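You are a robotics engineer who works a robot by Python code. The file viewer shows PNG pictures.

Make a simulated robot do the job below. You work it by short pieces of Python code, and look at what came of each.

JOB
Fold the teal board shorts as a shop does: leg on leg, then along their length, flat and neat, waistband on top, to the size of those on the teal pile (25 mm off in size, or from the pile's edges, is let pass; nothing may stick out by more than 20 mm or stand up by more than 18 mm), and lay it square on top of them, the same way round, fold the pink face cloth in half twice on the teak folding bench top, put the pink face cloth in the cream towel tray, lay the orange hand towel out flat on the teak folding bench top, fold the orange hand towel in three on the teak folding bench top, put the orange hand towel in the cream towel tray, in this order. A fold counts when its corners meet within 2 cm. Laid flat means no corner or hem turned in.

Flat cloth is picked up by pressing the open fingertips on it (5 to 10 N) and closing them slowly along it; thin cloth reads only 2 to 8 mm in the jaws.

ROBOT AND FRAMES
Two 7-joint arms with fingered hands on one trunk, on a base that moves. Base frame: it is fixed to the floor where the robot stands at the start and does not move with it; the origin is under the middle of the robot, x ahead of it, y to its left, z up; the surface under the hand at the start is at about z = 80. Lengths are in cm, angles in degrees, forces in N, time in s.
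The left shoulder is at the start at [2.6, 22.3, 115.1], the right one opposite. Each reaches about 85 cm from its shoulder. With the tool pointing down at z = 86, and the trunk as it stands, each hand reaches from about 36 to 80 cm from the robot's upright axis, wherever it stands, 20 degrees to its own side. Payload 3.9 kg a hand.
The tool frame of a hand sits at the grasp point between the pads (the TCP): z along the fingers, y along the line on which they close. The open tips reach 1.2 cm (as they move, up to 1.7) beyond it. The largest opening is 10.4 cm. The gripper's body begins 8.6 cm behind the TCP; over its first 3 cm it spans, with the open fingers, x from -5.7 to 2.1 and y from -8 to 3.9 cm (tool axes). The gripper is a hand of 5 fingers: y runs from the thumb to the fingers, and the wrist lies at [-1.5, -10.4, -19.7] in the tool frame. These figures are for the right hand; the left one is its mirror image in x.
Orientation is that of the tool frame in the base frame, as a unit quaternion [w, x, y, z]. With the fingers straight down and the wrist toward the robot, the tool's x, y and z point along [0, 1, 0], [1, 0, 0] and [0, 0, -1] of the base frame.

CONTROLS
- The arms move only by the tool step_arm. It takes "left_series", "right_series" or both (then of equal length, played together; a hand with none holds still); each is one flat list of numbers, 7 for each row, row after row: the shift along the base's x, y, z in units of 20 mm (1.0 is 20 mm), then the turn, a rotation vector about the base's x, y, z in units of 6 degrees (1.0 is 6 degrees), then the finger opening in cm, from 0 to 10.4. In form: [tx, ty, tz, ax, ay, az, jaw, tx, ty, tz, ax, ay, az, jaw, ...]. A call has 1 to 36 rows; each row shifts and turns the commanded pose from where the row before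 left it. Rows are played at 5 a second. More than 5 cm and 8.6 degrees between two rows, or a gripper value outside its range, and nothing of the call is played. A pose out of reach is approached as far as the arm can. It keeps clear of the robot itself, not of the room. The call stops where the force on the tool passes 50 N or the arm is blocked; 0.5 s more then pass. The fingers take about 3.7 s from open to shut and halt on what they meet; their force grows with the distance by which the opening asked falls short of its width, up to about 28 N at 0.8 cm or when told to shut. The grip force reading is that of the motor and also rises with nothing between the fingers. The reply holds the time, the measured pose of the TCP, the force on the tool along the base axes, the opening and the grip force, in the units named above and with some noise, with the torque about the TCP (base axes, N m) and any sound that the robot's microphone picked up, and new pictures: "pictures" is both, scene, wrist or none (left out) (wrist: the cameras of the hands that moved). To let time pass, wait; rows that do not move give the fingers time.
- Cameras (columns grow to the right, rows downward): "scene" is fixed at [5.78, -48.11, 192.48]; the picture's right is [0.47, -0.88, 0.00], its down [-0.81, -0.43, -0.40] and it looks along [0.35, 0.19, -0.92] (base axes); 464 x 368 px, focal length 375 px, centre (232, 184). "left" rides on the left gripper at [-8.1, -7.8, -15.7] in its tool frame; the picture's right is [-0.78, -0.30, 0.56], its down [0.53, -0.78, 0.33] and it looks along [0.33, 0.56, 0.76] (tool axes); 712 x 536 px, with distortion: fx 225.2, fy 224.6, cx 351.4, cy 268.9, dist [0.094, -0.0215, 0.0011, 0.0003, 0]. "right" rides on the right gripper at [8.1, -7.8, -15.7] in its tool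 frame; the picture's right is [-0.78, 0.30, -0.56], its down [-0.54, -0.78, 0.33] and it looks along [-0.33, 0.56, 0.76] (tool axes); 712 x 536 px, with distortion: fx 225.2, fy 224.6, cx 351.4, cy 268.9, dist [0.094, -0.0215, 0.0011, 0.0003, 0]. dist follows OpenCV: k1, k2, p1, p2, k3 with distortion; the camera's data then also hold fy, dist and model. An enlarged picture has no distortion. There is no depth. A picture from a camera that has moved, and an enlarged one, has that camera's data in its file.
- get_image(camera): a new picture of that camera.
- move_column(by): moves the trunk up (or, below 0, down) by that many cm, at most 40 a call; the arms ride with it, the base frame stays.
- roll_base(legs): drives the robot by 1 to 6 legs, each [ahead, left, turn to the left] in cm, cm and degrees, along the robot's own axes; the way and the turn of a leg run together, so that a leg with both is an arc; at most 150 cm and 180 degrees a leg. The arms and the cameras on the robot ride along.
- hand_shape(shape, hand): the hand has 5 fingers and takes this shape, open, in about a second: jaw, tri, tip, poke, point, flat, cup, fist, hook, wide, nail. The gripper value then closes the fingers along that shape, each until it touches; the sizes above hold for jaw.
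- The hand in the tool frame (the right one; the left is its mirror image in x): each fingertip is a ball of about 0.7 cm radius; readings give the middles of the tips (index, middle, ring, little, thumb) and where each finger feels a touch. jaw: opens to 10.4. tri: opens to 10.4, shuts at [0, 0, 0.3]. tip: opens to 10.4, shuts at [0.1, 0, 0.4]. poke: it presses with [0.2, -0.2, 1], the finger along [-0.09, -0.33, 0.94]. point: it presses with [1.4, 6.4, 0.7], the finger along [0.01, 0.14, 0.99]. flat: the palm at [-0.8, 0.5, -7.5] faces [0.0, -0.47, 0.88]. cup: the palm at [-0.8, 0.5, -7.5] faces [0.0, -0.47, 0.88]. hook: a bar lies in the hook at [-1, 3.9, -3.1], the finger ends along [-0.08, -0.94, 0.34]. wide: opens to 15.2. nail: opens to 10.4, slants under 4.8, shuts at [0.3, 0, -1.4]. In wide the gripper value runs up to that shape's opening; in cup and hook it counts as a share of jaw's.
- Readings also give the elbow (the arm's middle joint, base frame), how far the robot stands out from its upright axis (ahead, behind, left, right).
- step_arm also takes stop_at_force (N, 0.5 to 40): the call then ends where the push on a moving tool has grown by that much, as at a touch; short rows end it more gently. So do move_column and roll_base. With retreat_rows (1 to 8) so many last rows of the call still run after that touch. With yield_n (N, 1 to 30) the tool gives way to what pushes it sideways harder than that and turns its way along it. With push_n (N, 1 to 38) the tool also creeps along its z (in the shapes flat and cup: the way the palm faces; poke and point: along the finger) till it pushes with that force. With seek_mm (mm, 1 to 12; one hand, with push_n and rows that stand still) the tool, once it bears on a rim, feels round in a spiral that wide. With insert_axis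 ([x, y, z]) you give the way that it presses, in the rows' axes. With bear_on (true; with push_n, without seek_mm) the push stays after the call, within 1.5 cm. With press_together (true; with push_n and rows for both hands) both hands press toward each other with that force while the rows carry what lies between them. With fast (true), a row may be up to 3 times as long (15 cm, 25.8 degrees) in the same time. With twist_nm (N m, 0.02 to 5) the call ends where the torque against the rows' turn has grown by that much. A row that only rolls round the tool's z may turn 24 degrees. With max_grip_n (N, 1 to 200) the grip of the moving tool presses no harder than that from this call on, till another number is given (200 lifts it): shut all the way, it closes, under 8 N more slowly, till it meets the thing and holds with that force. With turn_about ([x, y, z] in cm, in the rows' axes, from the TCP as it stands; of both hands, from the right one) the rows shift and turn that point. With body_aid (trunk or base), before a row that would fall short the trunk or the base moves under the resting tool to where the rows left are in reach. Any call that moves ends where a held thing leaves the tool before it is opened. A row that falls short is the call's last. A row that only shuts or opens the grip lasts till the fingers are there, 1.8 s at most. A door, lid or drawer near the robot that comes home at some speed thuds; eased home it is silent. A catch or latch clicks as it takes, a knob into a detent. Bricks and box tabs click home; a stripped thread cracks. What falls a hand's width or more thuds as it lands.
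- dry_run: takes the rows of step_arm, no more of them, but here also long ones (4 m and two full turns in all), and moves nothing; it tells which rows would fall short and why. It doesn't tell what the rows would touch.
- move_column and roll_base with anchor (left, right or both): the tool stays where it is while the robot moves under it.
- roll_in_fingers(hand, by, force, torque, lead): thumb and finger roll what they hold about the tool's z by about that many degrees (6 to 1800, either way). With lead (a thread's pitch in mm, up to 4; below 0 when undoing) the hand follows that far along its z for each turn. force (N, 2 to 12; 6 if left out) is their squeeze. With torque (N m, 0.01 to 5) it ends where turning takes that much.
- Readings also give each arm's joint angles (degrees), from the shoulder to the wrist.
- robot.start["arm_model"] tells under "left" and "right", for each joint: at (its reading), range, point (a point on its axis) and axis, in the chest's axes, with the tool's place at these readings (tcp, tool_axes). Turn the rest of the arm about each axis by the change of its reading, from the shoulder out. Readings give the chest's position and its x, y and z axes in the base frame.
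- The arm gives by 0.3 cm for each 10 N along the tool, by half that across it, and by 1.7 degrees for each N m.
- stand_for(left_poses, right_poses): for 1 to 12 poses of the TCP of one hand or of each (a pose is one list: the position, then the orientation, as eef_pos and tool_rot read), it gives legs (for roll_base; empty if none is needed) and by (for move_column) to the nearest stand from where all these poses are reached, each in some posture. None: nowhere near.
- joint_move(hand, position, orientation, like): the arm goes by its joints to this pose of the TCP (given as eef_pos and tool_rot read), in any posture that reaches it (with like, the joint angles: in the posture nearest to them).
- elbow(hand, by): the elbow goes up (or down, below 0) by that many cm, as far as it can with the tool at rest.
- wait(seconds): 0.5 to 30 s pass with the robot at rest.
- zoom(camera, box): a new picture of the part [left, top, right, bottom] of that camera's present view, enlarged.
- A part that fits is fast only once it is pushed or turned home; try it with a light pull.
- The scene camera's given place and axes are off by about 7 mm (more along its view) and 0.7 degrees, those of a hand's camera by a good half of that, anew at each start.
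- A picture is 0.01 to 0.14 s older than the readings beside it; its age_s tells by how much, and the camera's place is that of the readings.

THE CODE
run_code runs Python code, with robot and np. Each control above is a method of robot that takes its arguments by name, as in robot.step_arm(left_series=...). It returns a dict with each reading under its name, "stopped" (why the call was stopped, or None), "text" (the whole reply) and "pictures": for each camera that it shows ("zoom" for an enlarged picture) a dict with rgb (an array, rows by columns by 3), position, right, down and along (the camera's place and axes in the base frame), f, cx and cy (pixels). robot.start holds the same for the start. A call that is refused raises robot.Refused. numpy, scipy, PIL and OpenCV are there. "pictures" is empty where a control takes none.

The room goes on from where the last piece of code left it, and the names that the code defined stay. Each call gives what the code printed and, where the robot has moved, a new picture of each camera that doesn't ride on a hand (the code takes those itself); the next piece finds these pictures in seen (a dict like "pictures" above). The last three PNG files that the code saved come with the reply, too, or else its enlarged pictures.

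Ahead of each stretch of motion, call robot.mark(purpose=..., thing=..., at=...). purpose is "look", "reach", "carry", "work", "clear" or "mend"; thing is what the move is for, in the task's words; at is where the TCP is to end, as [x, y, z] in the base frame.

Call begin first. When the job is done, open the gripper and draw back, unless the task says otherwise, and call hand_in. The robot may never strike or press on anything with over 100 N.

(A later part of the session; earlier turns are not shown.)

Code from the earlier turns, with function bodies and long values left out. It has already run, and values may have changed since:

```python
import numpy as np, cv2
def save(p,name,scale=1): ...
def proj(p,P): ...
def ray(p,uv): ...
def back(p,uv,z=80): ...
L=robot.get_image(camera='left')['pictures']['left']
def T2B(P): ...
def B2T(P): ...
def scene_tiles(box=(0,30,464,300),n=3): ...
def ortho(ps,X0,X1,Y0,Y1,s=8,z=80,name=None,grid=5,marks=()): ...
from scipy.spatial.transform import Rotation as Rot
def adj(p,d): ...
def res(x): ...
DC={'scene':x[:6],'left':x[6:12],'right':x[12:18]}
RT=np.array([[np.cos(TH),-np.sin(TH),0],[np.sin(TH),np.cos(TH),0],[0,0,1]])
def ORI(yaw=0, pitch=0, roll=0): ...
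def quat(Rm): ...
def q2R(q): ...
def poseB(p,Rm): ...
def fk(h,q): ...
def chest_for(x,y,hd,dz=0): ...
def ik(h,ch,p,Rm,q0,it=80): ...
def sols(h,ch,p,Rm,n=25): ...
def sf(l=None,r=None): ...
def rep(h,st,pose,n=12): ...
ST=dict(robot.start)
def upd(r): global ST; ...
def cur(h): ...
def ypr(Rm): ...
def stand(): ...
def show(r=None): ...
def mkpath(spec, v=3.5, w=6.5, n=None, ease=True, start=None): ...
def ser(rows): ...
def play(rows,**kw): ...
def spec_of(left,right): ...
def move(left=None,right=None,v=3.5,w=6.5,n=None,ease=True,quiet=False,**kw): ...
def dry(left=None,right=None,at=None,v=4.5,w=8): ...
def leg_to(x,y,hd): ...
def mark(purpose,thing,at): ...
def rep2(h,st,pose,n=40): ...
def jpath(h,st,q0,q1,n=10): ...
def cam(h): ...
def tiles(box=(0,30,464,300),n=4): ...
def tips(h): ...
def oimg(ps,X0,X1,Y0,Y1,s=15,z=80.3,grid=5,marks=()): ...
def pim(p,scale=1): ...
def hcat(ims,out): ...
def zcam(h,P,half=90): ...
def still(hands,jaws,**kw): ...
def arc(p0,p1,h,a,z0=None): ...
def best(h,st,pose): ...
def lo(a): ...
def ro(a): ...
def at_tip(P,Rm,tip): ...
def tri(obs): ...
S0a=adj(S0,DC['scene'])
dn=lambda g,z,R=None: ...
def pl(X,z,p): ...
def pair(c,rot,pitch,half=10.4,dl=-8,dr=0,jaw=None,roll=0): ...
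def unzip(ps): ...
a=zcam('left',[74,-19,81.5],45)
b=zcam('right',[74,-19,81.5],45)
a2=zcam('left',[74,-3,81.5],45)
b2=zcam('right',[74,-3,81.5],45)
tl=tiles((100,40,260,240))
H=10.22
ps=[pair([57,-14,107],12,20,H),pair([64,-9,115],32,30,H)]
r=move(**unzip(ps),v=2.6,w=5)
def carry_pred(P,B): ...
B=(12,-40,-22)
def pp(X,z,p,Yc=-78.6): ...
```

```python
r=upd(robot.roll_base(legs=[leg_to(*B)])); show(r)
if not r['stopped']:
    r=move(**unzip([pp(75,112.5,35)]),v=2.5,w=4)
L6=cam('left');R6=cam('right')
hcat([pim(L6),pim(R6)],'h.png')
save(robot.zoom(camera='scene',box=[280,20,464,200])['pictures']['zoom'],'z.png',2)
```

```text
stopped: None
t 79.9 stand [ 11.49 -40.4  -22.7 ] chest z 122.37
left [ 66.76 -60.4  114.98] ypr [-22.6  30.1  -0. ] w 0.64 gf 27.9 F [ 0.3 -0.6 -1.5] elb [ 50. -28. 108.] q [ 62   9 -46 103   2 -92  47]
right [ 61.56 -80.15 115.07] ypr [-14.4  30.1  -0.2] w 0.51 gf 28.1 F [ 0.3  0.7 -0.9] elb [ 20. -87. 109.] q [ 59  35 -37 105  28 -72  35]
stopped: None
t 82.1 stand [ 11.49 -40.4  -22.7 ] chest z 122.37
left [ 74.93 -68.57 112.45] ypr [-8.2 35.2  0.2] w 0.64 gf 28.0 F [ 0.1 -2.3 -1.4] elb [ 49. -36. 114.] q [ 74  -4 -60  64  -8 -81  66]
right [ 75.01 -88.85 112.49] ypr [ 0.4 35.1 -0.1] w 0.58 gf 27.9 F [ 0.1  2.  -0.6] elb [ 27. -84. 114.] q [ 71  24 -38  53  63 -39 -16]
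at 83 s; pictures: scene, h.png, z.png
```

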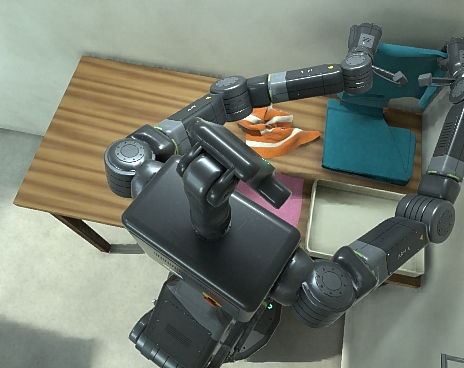

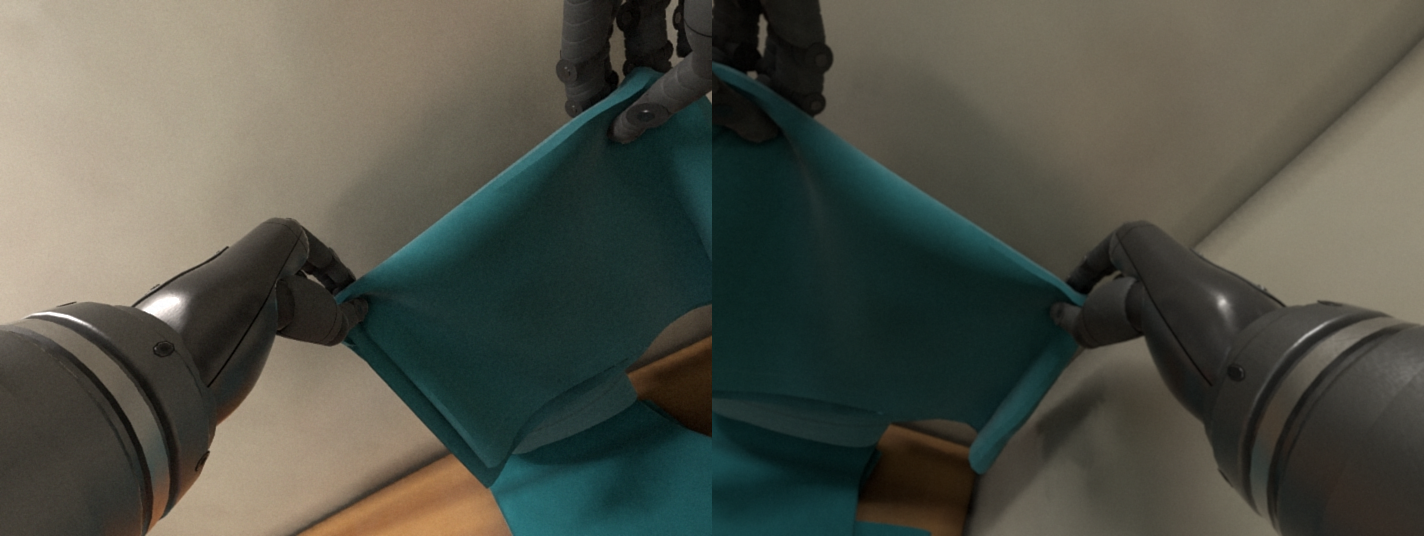

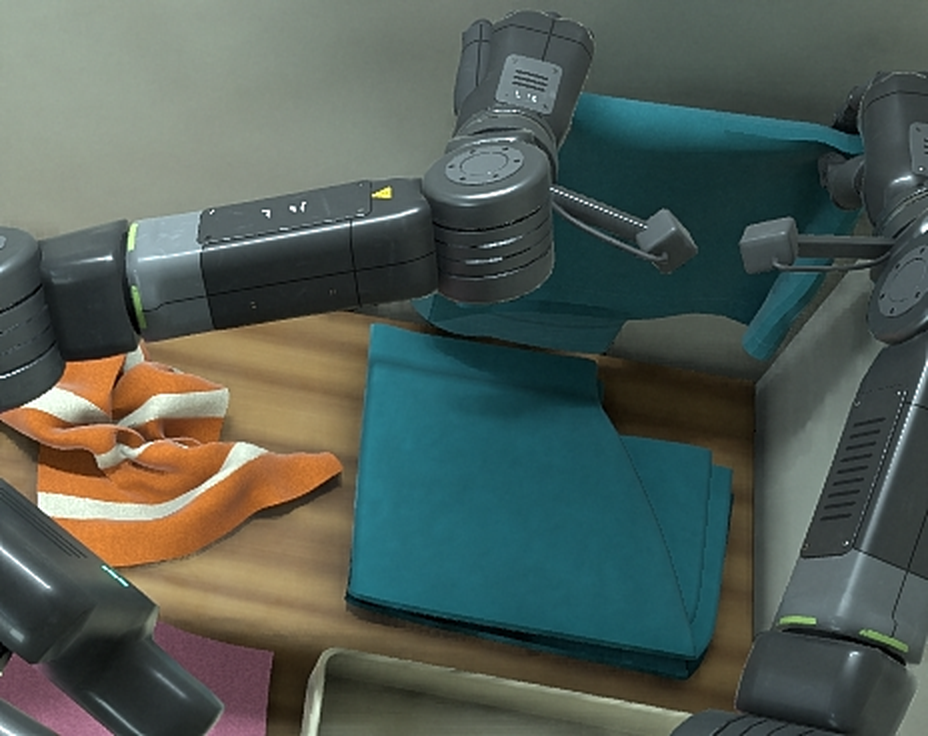

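```python
Z=adj(robot.zoom(camera='scene',box=[280,20,464,200])['pictures']['zoom'],DC['scene'])
print('flute',tri([(Z,(762/2,358/2)),(R6,(266,472))]))
print('flute root',tri([(Z,(745/2,325/2)),(R6,(262,432))]))
print('waist R',tri([(Z,(610/2,354/2)),(R6,(166,446)),(L6,(638,398))]))
print('left low',tri([(Z,(413/2,306/2)),(L6,(492,488))]))
print('pile FL',tri([(Z,(372/2,324/2)),(adj(L,DC['left']),(741/1.5,66/1.5))]))
print('pile FR',back(Z,[[596/2,360/2]],82.3)@RT,back(R6,[[161,455]],82.3)@RT)
hcat([pim(zcam('right',[72,-93,95],110)),pim(zcam('left',[76,-68,88],110))],'h.png')
```

```text
flute (array([ 71.89, -92.49,  95.23]), [0.2, 0.1])
flute root (array([ 75.13, -91.35,  94.74]), [0.7, 0.8])
waist R (array([ 75.73, -83.88,  87.36]), [2.0, 4.2, 4.8])
left low (array([ 72.21, -67.2 ,  92.55]), [7.3, 18.1])
pile FL (array([ 79.23, -65.32,  81.89]), [0.6, 0.6])
pile FR [[ 79.27 -84.47  82.3 ]] [[ 77.23 -84.82  82.3 ]]
at 85 s; pictures: h.png
```

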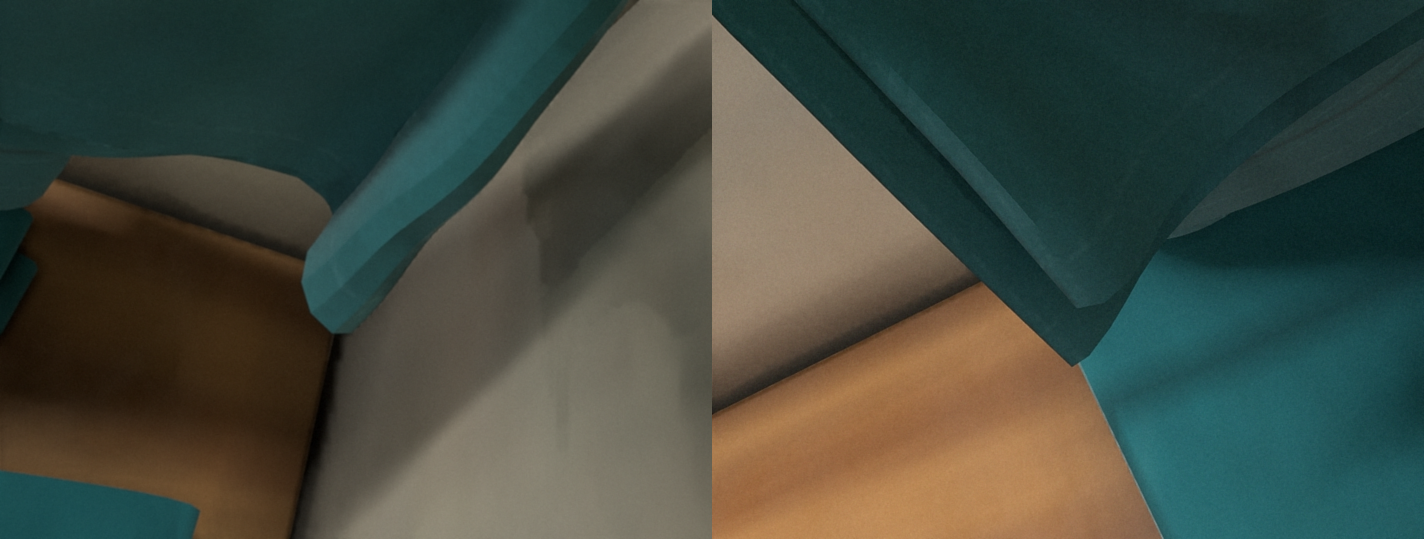

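```python
H=10.15
def pp(X,z,p,Yc=-79.0): return pair([X,Yc,z],0,p,H)
ps=[pp(78.1,109,35),pp(78.1,107.3,35),pp(76.3,106.3,35),pp(73.7,103.5,35),pp(71.6,101.2,35)]
dry(**unzip(ps))
r=move(**unzip(ps),v=1.3,w=4)
L6=cam('left');R6=cam('right')
hcat([pim(L6),pim(R6)],'h.png')
save(robot.zoom(camera='scene',box=[280,40,464,200])['pictures']['zoom'],'z.png',2)
```

```text
rows 4 every row is in reach
stopped: None
t 87.8 stand [ 11.49 -40.4  -22.7 ] chest z 122.44
left [ 71.62 -68.78 101.16] ypr [-7.9 34.8  0. ] w 0.64 gf 28.0 F [ 0.3 -2.3 -0.8] elb [ 49. -34. 112.] q [ 70  -1 -79  67  -4 -81  85]
right [ 71.61 -89.18 101.2 ] ypr [-0.2 35.1  0.1] w 0.58 gf 28.2 F [ 0.3  2.3 -0.5] elb [ 22. -84. 107.] q [ 56  28 -36  60  63 -30 -18]
at 89 s; pictures: scene, h.png, z.png
```

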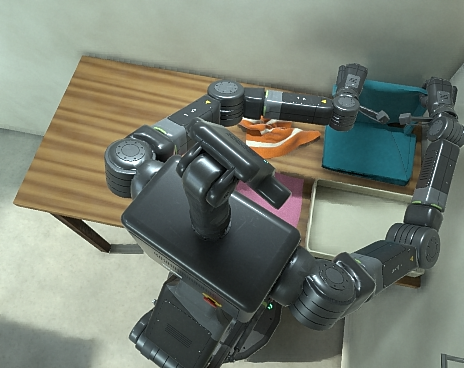

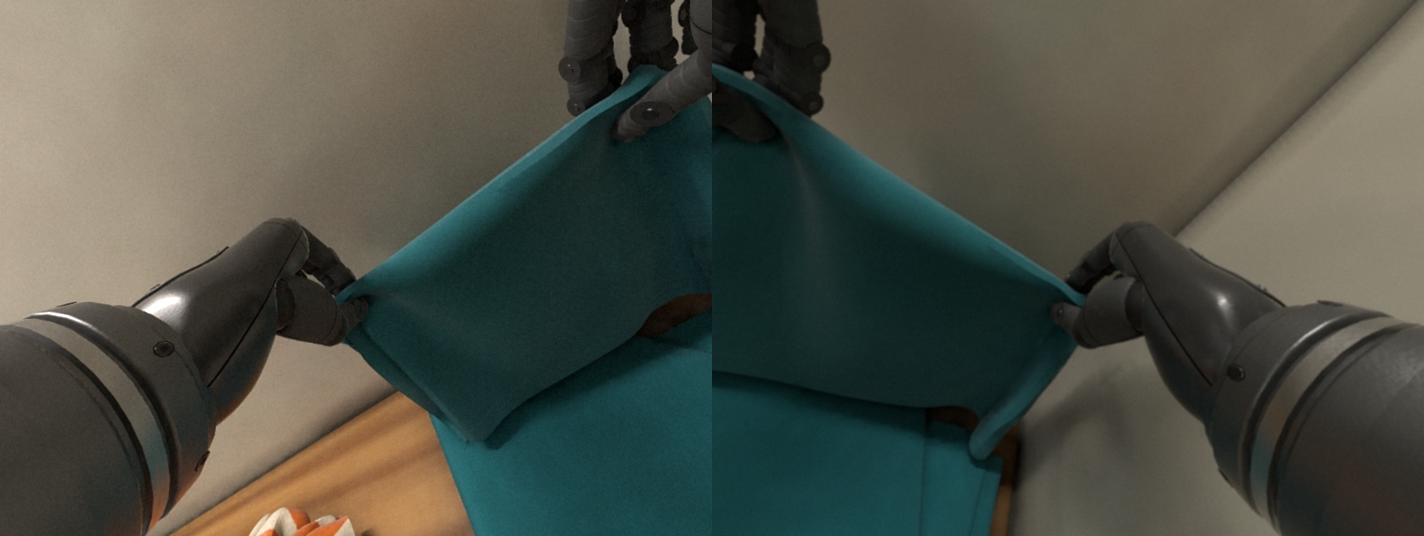

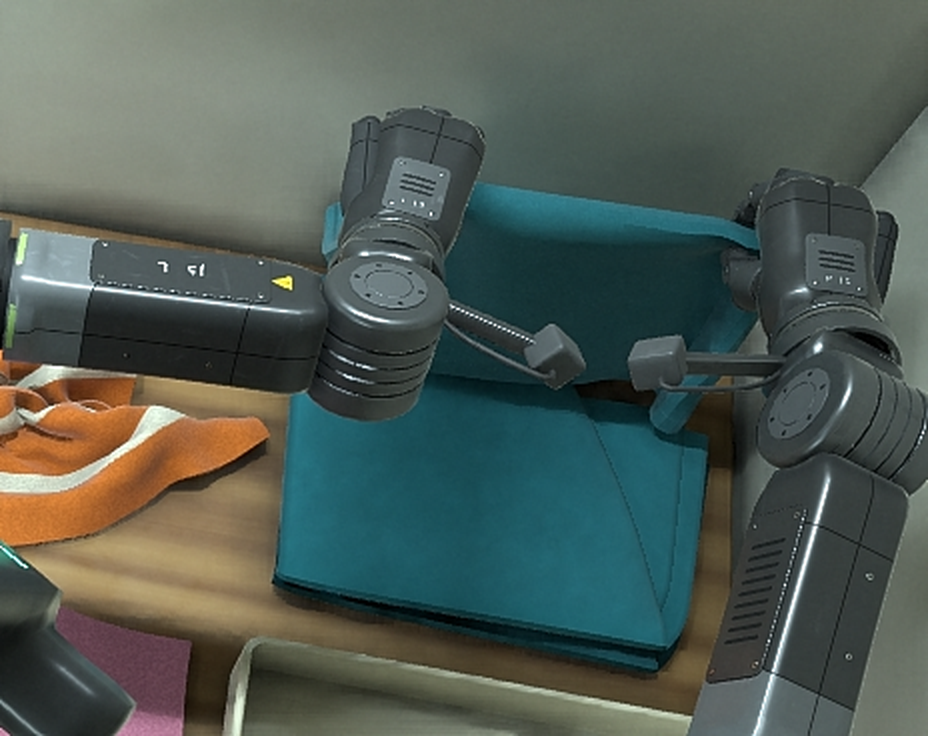

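```python
hcat([pim(zcam('left',[71,-68,83],70)),pim(zcam('right',[71,-92,83],90))],'h.png')
```

```text
at 89 s; pictures: h.png
```

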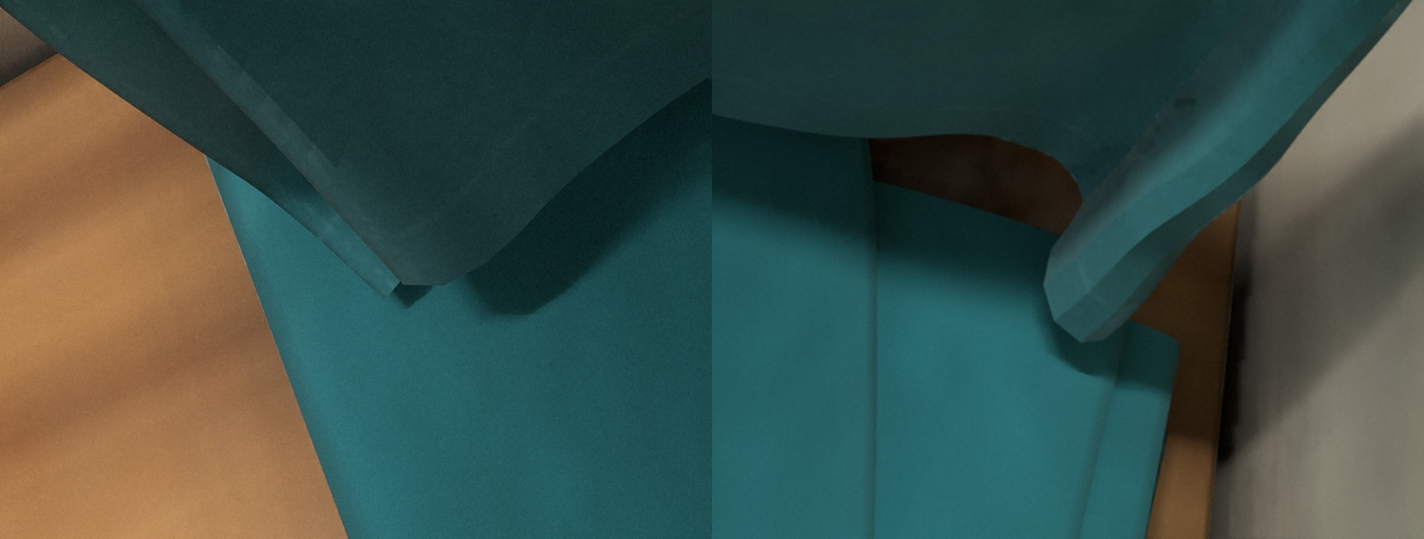

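```python
ps=[pp(70.6,100.3,35),pp(67.8,98.6,34),pp(64.2,95.2,33),pp(60.5,91.2,32)]
r=move(**unzip(ps),v=1.5,w=4)
L6=cam('left');R6=cam('right')
hcat([pim(L6),pim(R6)],'h.png')
save(robot.zoom(camera='scene',box=[290,70,464,210])['pictures']['zoom'],'z.png',2)
```

```text
stopped: None
t 91.3 stand [ 11.49 -40.4  -22.7 ] chest z 122.4
left [ 60.53 -68.91  91.24] ypr [-8.1 32.2 -0.2] w 0.64 gf 27.4 F [ 0.9 -1.7 -0.5] elb [ 46. -35. 106.] q [ 61  -4 -90  74  -8 -92  97]
right [ 60.39 -89.26  91.21] ypr [ 0.2 32.2 -0.4] w 0.58 gf 28.6 F [ 0.1  1.3 -0.1] elb [ 11. -86. 102.] q [ 35  41 -35  80  61 -24 -12]
at 92 s; pictures: scene, h.png, z.png
```

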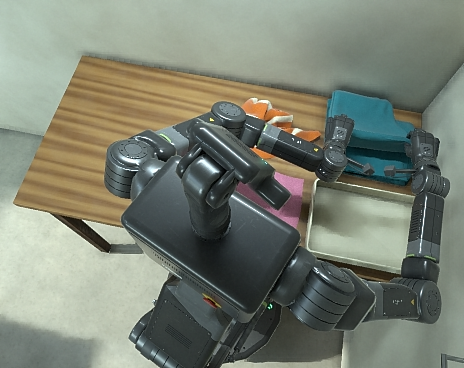

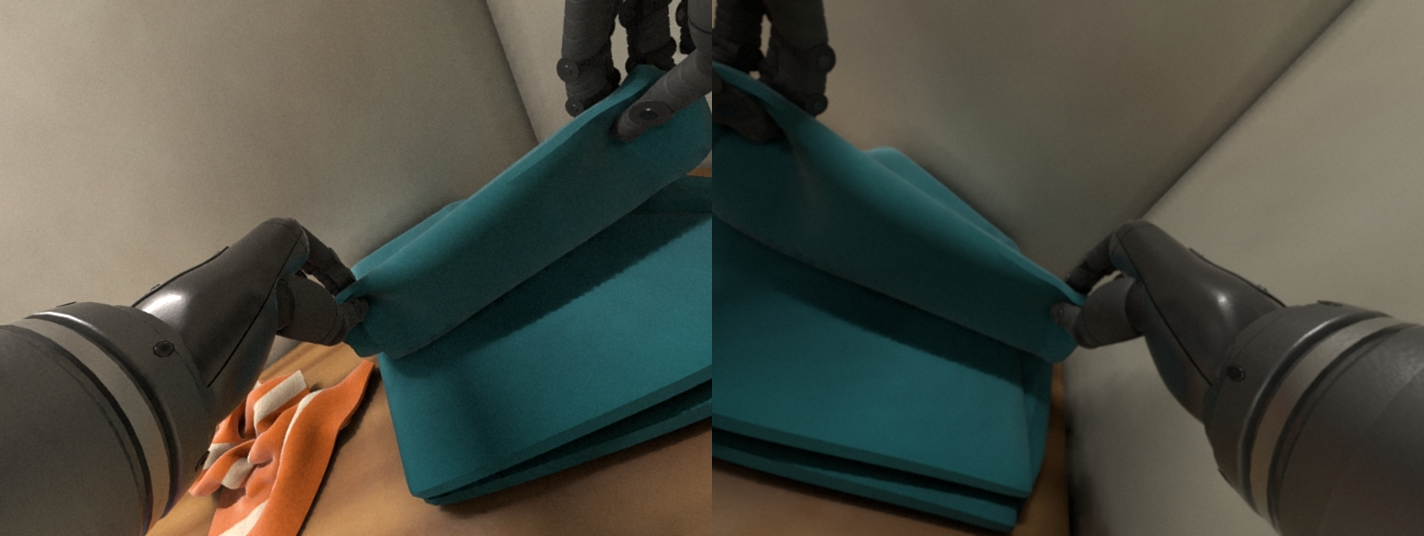

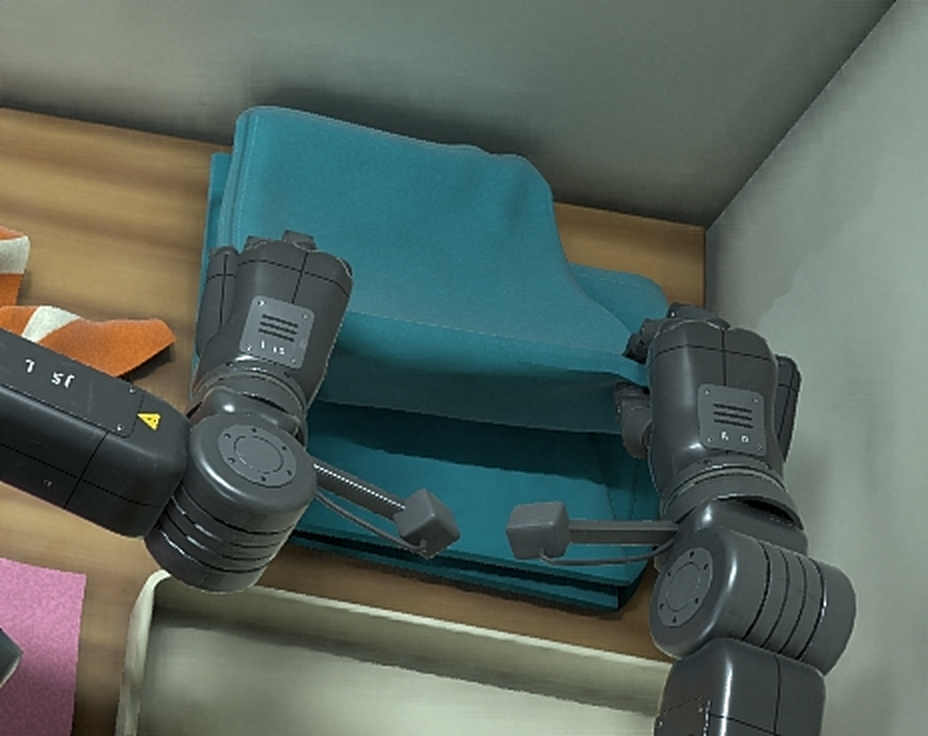

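```python
z1=adj(robot.zoom(camera='scene',box=[315,80,392,141])['pictures']['zoom'],DC['scene'])
z2=adj(robot.zoom(camera='scene',box=[365,90,442,151])['pictures']['zoom'],DC['scene'])
hcat([pim(z1,1.5),pim(z2,1.5)],'z.png')
a=zcam('right',[78,-66,86],90); b=zcam('left',[70,-66,84],90)
hcat([pim(b),pim(a)],'h.png')
tp=tiles((310,75,440,200),n=5)
hcat([oimg(tp,45,88,-102,-58,s=20,z=82.8)],'o.png')
```

```text
at 92 s; pictures: z.png, h.png, o.png
```

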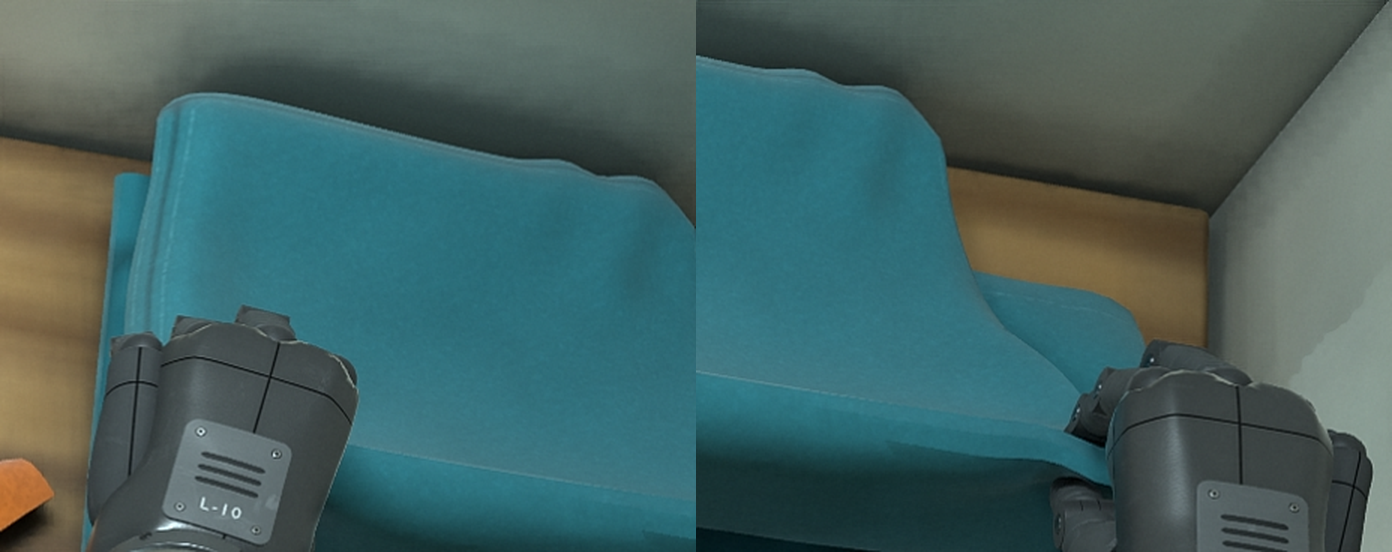

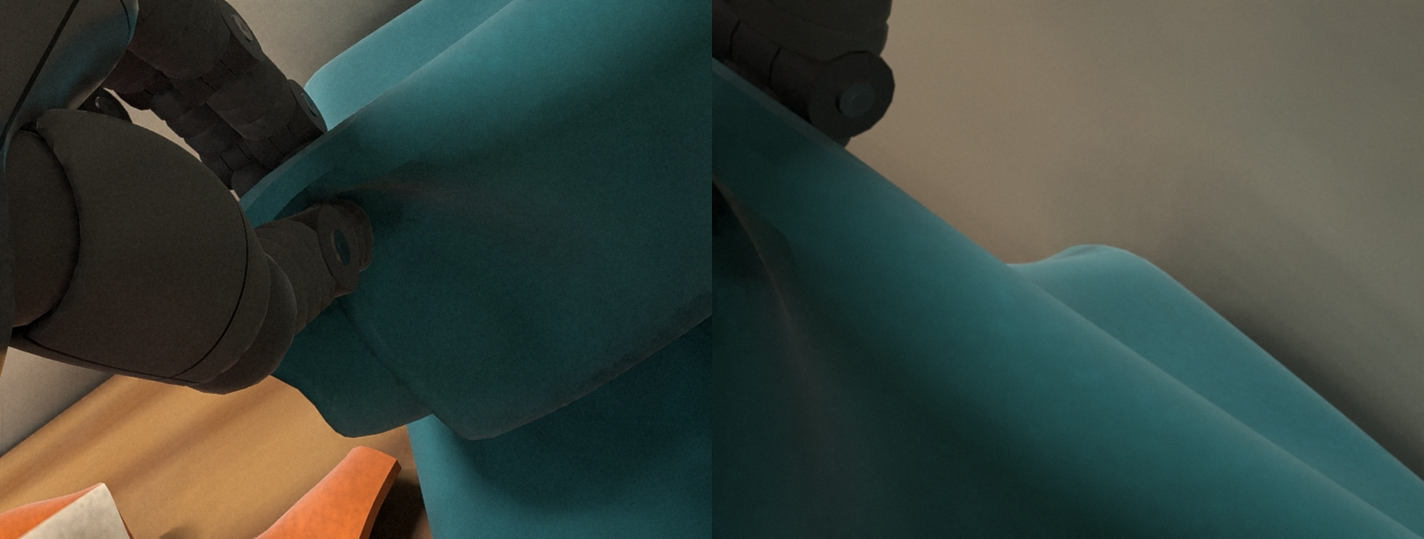

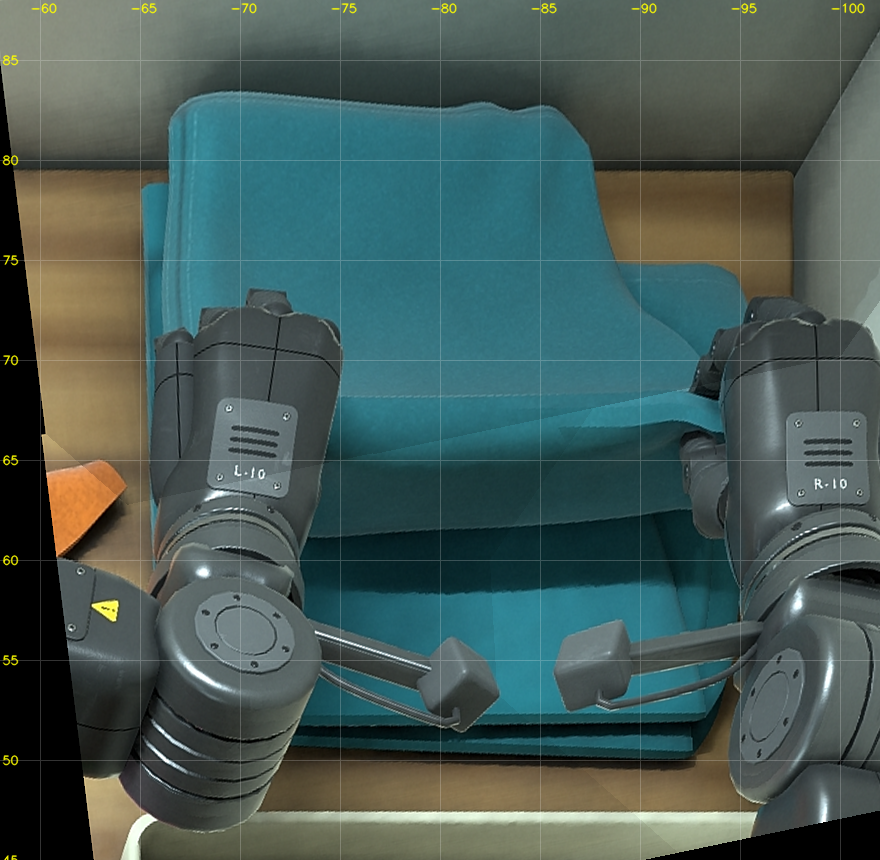

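```python
ps=[pp(58,89.6,31),pp(56,87.2,30)]
dry(**unzip(ps+[pp(54.3,84.5,30)]))
r=move(**unzip(ps),v=1.3,w=4)
tp=tiles((310,75,440,200),n=5)
hcat([oimg(tp,45,88,-102,-58,s=20,z=82.8)],'o.png')
hcat([pim(cam('left')),pim(cam('right'))],'h.png')
```

```text
rows 3 every row is in reach
stopped: None
t 93.3 stand [ 11.49 -40.4  -22.7 ] chest z 122.4
left [ 55.97 -68.82  87.17] ypr [-7.6 30.2 -0.1] w 0.64 gf 27.9 F [ 0.8 -1.2 -0.5] elb [ 44. -35. 104.] q [ 56  -6 -92  74 -11 -94 100]
right [ 56.02 -89.1   87.11] ypr [-0.3 29.7  0.6] w 0.58 gf 27.9 F [ 0.2  0.7 -0.4] elb [  7. -87. 102.] q [ 28  46 -35  84  63 -21 -12]
at 93 s; pictures: scene, o.png, h.png
```

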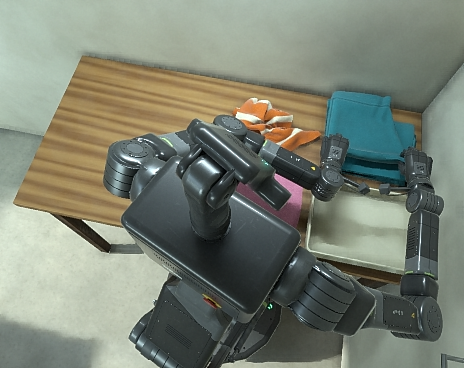

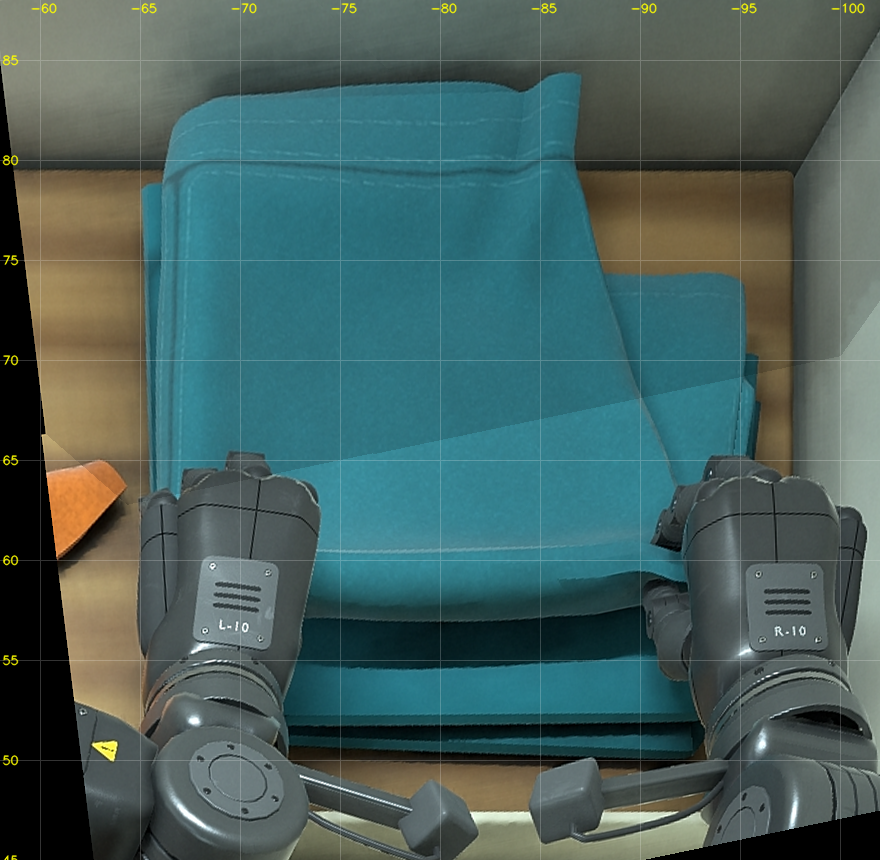

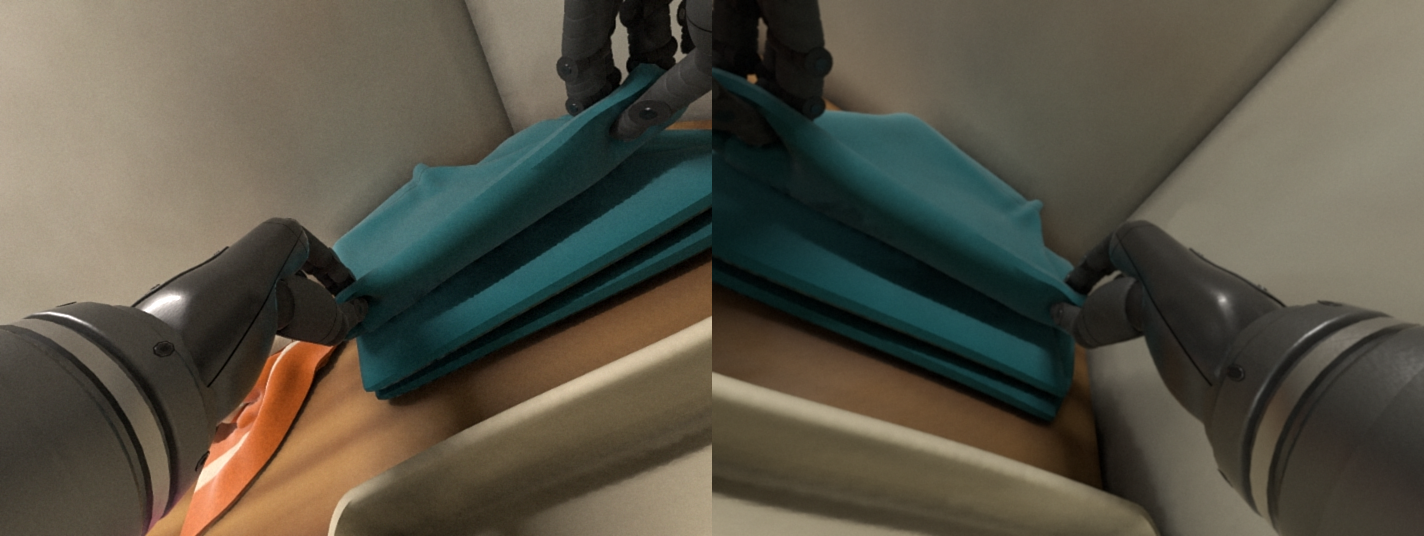

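```python
def S_at(X,Y,z): return (S0a,proj(S0a,T2B([X,Y,z])))
a=zcam('left',[79,-78,86],110); b=zcam('right',[79,-76,86],110)
L6=cam('left');R6=cam('right')
print('pleat',tri([S_at(84.35,-86,82.8),(L6,(421,166)),(R6,(326,201))]))
print('left top',tri([S_at(82.5,-67.5,82.8),(R6,(192,113))]))
hcat([pim(a),pim(b)],'h.png')
z1=adj(robot.zoom(camera='scene',box=[315,80,392,141])['pictures']['zoom'],DC['scene'])
z2=adj(robot.zoom(camera='scene',box=[365,90,442,151])['pictures']['zoom'],DC['scene'])
hcat([pim(z1,1.5),pim(z2,1.5)],'z.png')
```

```text
pleat (array([ 80.6 , -84.72,  87.09]), [0.8, 4.5, 2.3])
left top (array([ 78.17, -65.83,  86.81]), [3.7, 11.2])
at 93 s; pictures: h.png, z.png
```

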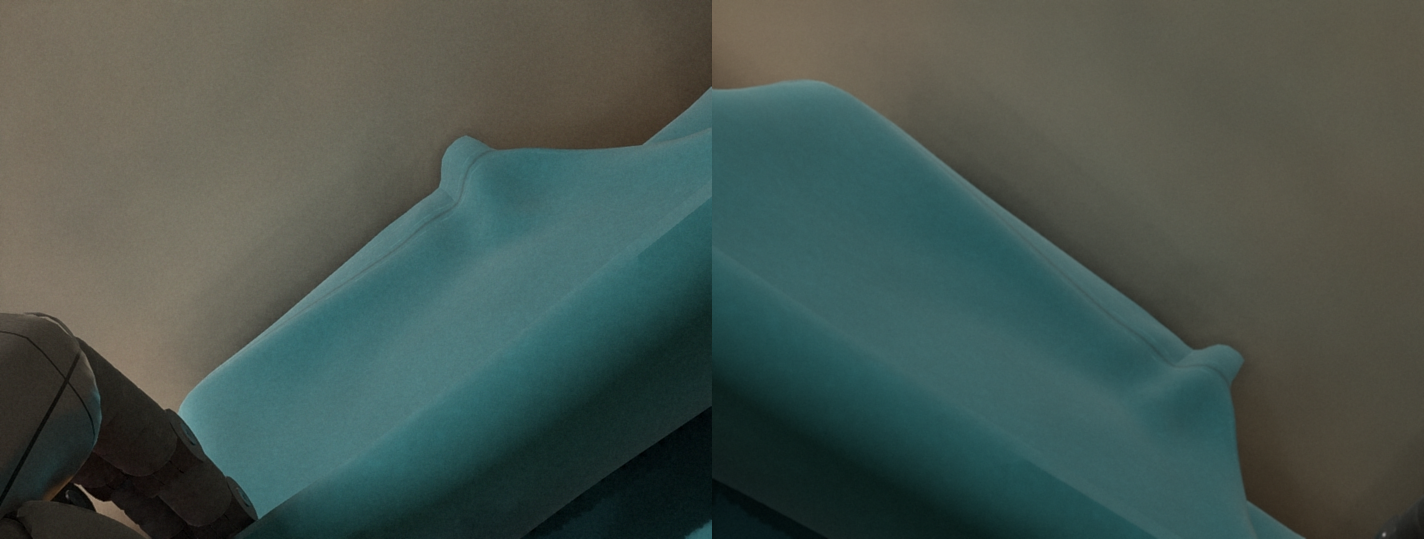

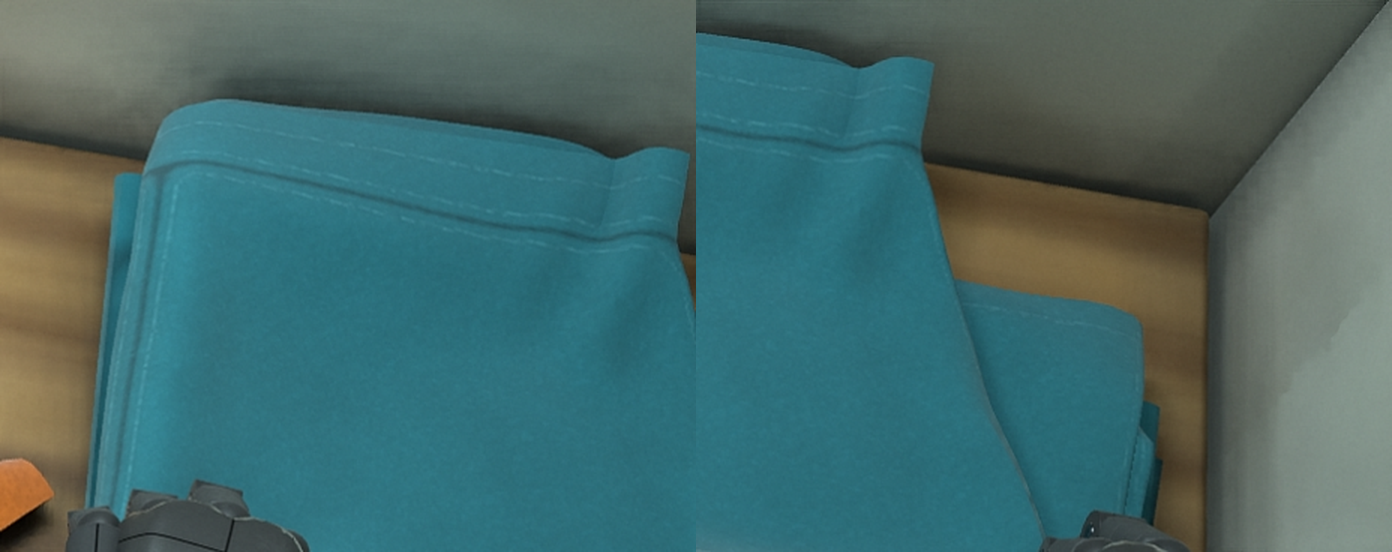

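```python
ps=[pp(54.0,85.6,30)]
r=move(**unzip(ps),n=5)
tp=tiles((310,75,440,200),n=5)
hcat([oimg(tp,45,88,-102,-58,s=20,z=82.8)],'o.png')
hcat([pim(cam('left')),pim(cam('right'))],'h.png')
```

```text
stopped: None
t 94.7 stand [ 11.49 -40.39 -22.7 ] chest z 122.4
left [ 54.03 -68.85  85.66] ypr [-8.3 30.1  0.4] w 0.64 gf 27.9 F [ 1.  -1.2  0.4] elb [ 43. -36. 103.] q [ 54  -8 -93  74 -12 -95 100]
right [ 54.06 -89.13  85.7 ] ypr [-0.1 30.1 -0.3] w 0.58 gf 27.7 F [1.6 1.2 0.4] elb [  5. -87. 102.] q [ 24  47 -34  86  61 -18 -11]
at 95 s; pictures: scene, o.png, h.png
```

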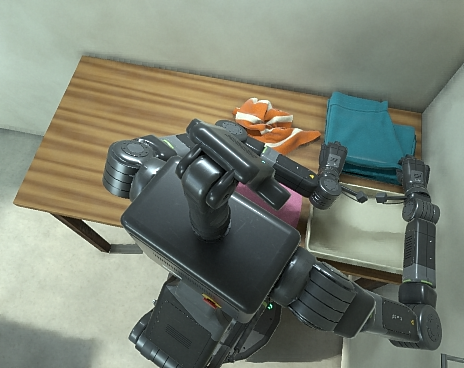

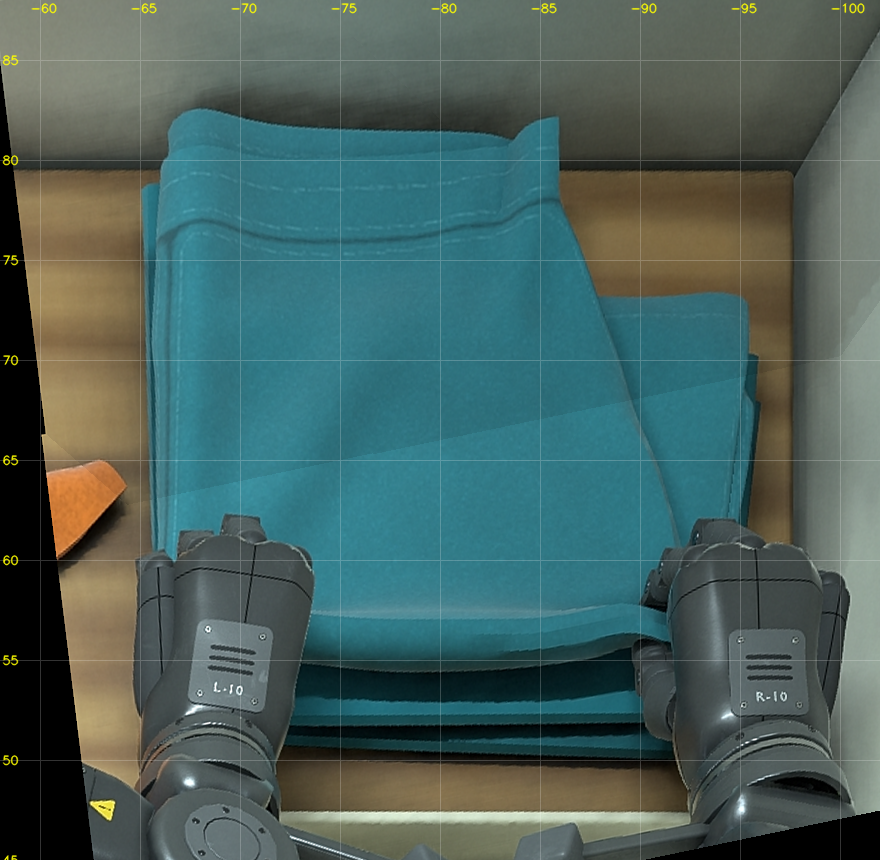

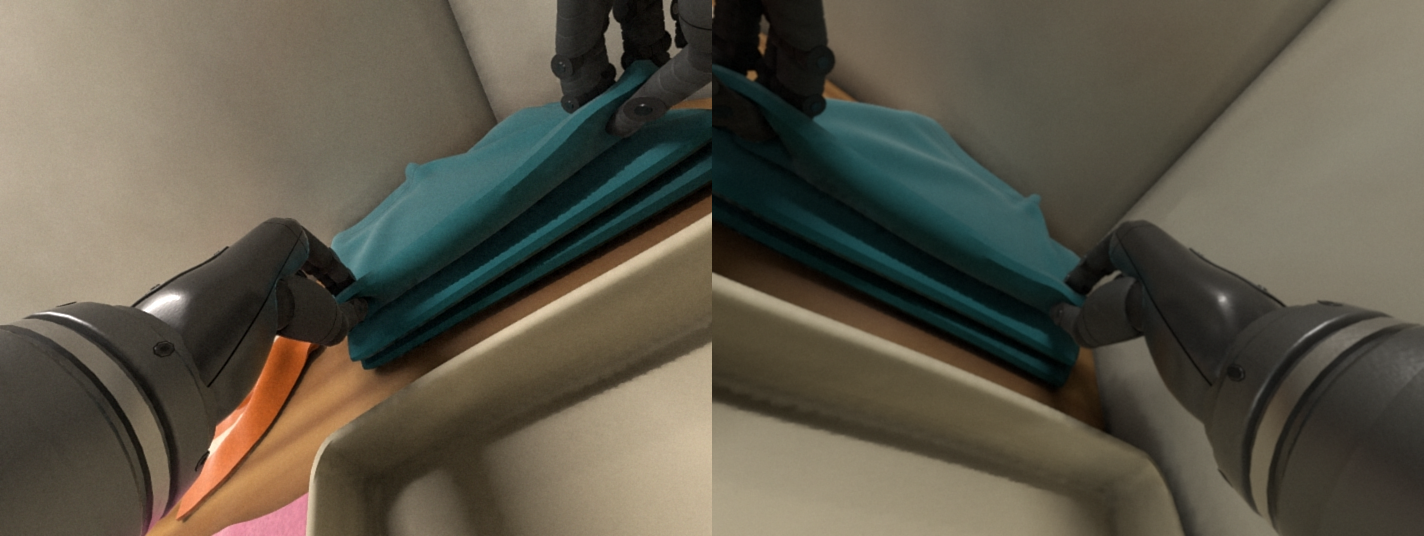

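```python
L6=cam('left');R6=cam('right')
a=zcam('left',[77,-80,85],90); b=zcam('right',[77,-76,85],110)
print('pleat',tri([S_at(82.1,-85.5,82.8),(L6,(411,162)),(R6,(322,194))]))
print('left top',tri([S_at(82.5,-68,82.8),(R6,(205,113))]))
hcat([pim(a),pim(b)],'h.png')
z1=adj(robot.zoom(camera='scene',box=[315,80,392,141])['pictures']['zoom'],DC['scene'])
z2=adj(robot.zoom(camera='scene',box=[365,90,442,151])['pictures']['zoom'],DC['scene'])
hcat([pim(z1,1.5),pim(z2,1.5)],'z.png')
def sil(p,uv,X):
    d=B2T(ray(p,uv)[0]);o=B2T(p['position']); return o+d*(X-o[0])/d[0]
for uv in [(380,203),(400,185),(440,160),(470,145)]: print('L',sil(L6,uv,77))
for uv in [(230,130),(260,155),(300,190),(160,107)]: print('R',sil(R6,uv,77))
```

```text
pleat (array([ 78.73, -84.08,  86.59]), [0.7, 5.0, 4.8])
left top (array([ 79.07, -66.31,  85.56]), [4.3, 12.3])
L [ 77.   -77.06  85.31]
L [ 77.   -81.2   85.42]
L [ 77.   -87.95  84.28]
L [ 77.   -92.4   83.02]
R [ 77.   -68.96  85.56]
R [ 77.   -73.32  85.44]
R [ 77.   -80.24  85.01]
R [ 77.   -61.51  82.24]
at 95 s; pictures: h.png, z.png
```

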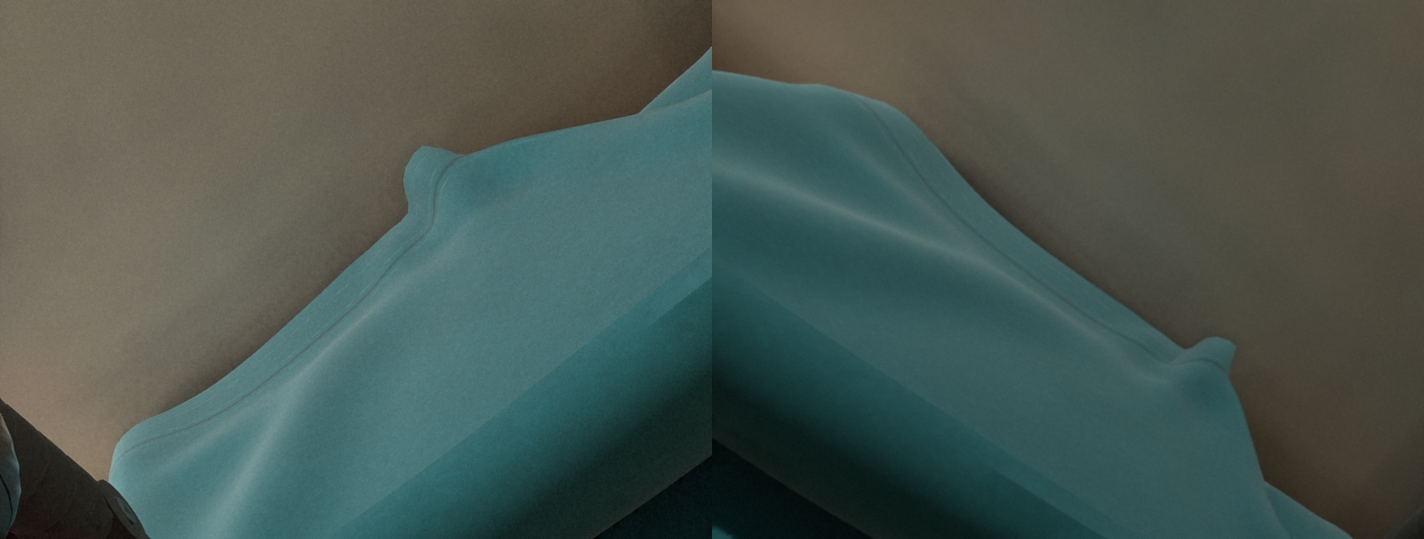

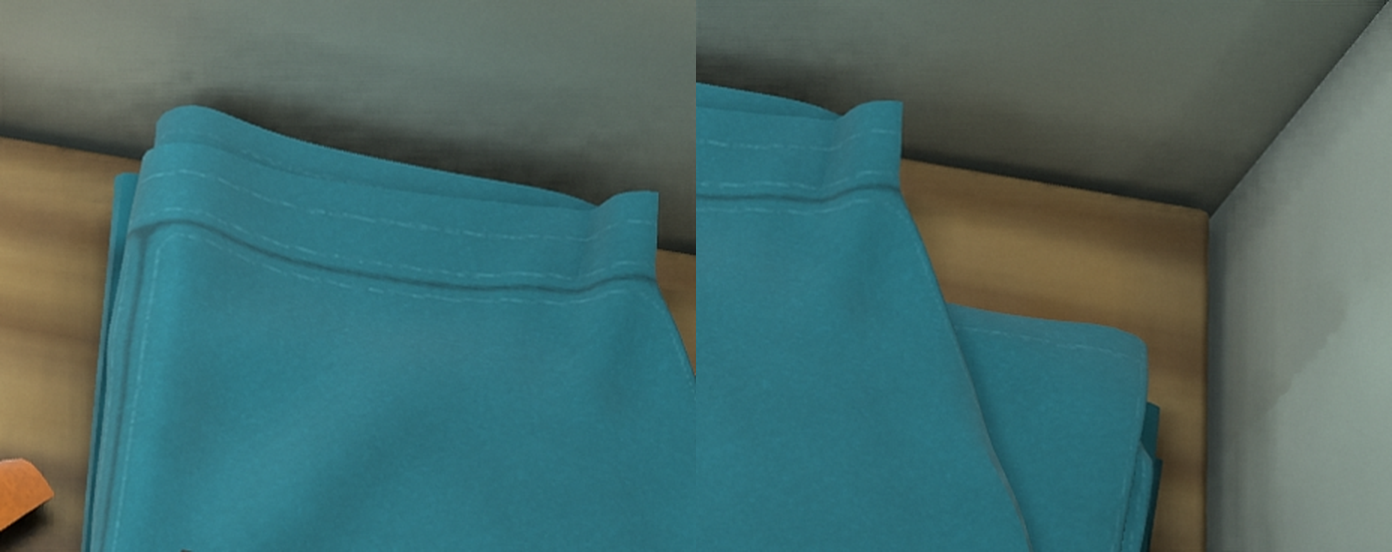

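```python
r=move(**unzip([pp(54.0,85.0,30)]),n=2,quiet=True)
mark('clear','teal board shorts',[50,-79,91])
def ppj(X,z,p,j): return pair([X,-79.0,z],0,p,H,jaw=j)
r=move(**unzip([ppj(54,85.2,30,3.5)]),n=3,quiet=True)
r=move(**unzip([ppj(51.5,85.6,28,3.5),ppj(49.5,88,24,3.5),ppj(51,93,18,3.5)]),v=1.6)
tp=tiles((310,75,440,200),n=5)
hcat([oimg(tp,45,88,-102,-58,s=20,z=83.5)],'o.png')
hcat([pim(cam('left')),pim(cam('right'))],'h.png')
```

```text
stopped: stopped in row 4 (right hand): the arm was blocked (forearm on something outside); the commanded pose is now the measured one
t 99.7 stand [ 11.53 -40.37 -22.6 ] chest z 122.47
left [ 52.08 -68.7   85.51] ypr [-7.9 28.4  0.4] w 3.46 gf 0.1 F [ 0.3  0.3 -0.5] elb [ 42. -36. 102.] q [ 52  -8 -92  75 -12 -98 100]
right [ 52.55 -88.22  85.16] ypr [-0.1 28.5  0.9] w 3.58 gf 0.0 F [ 0.2 -0.1  0.1] elb [  4. -86. 101.] q [ 20  47 -30  88  62 -20 -12]
at 100 s; hardest press of base, trunk or arm so far: 51 N; pictures: scene, o.png, h.png
```

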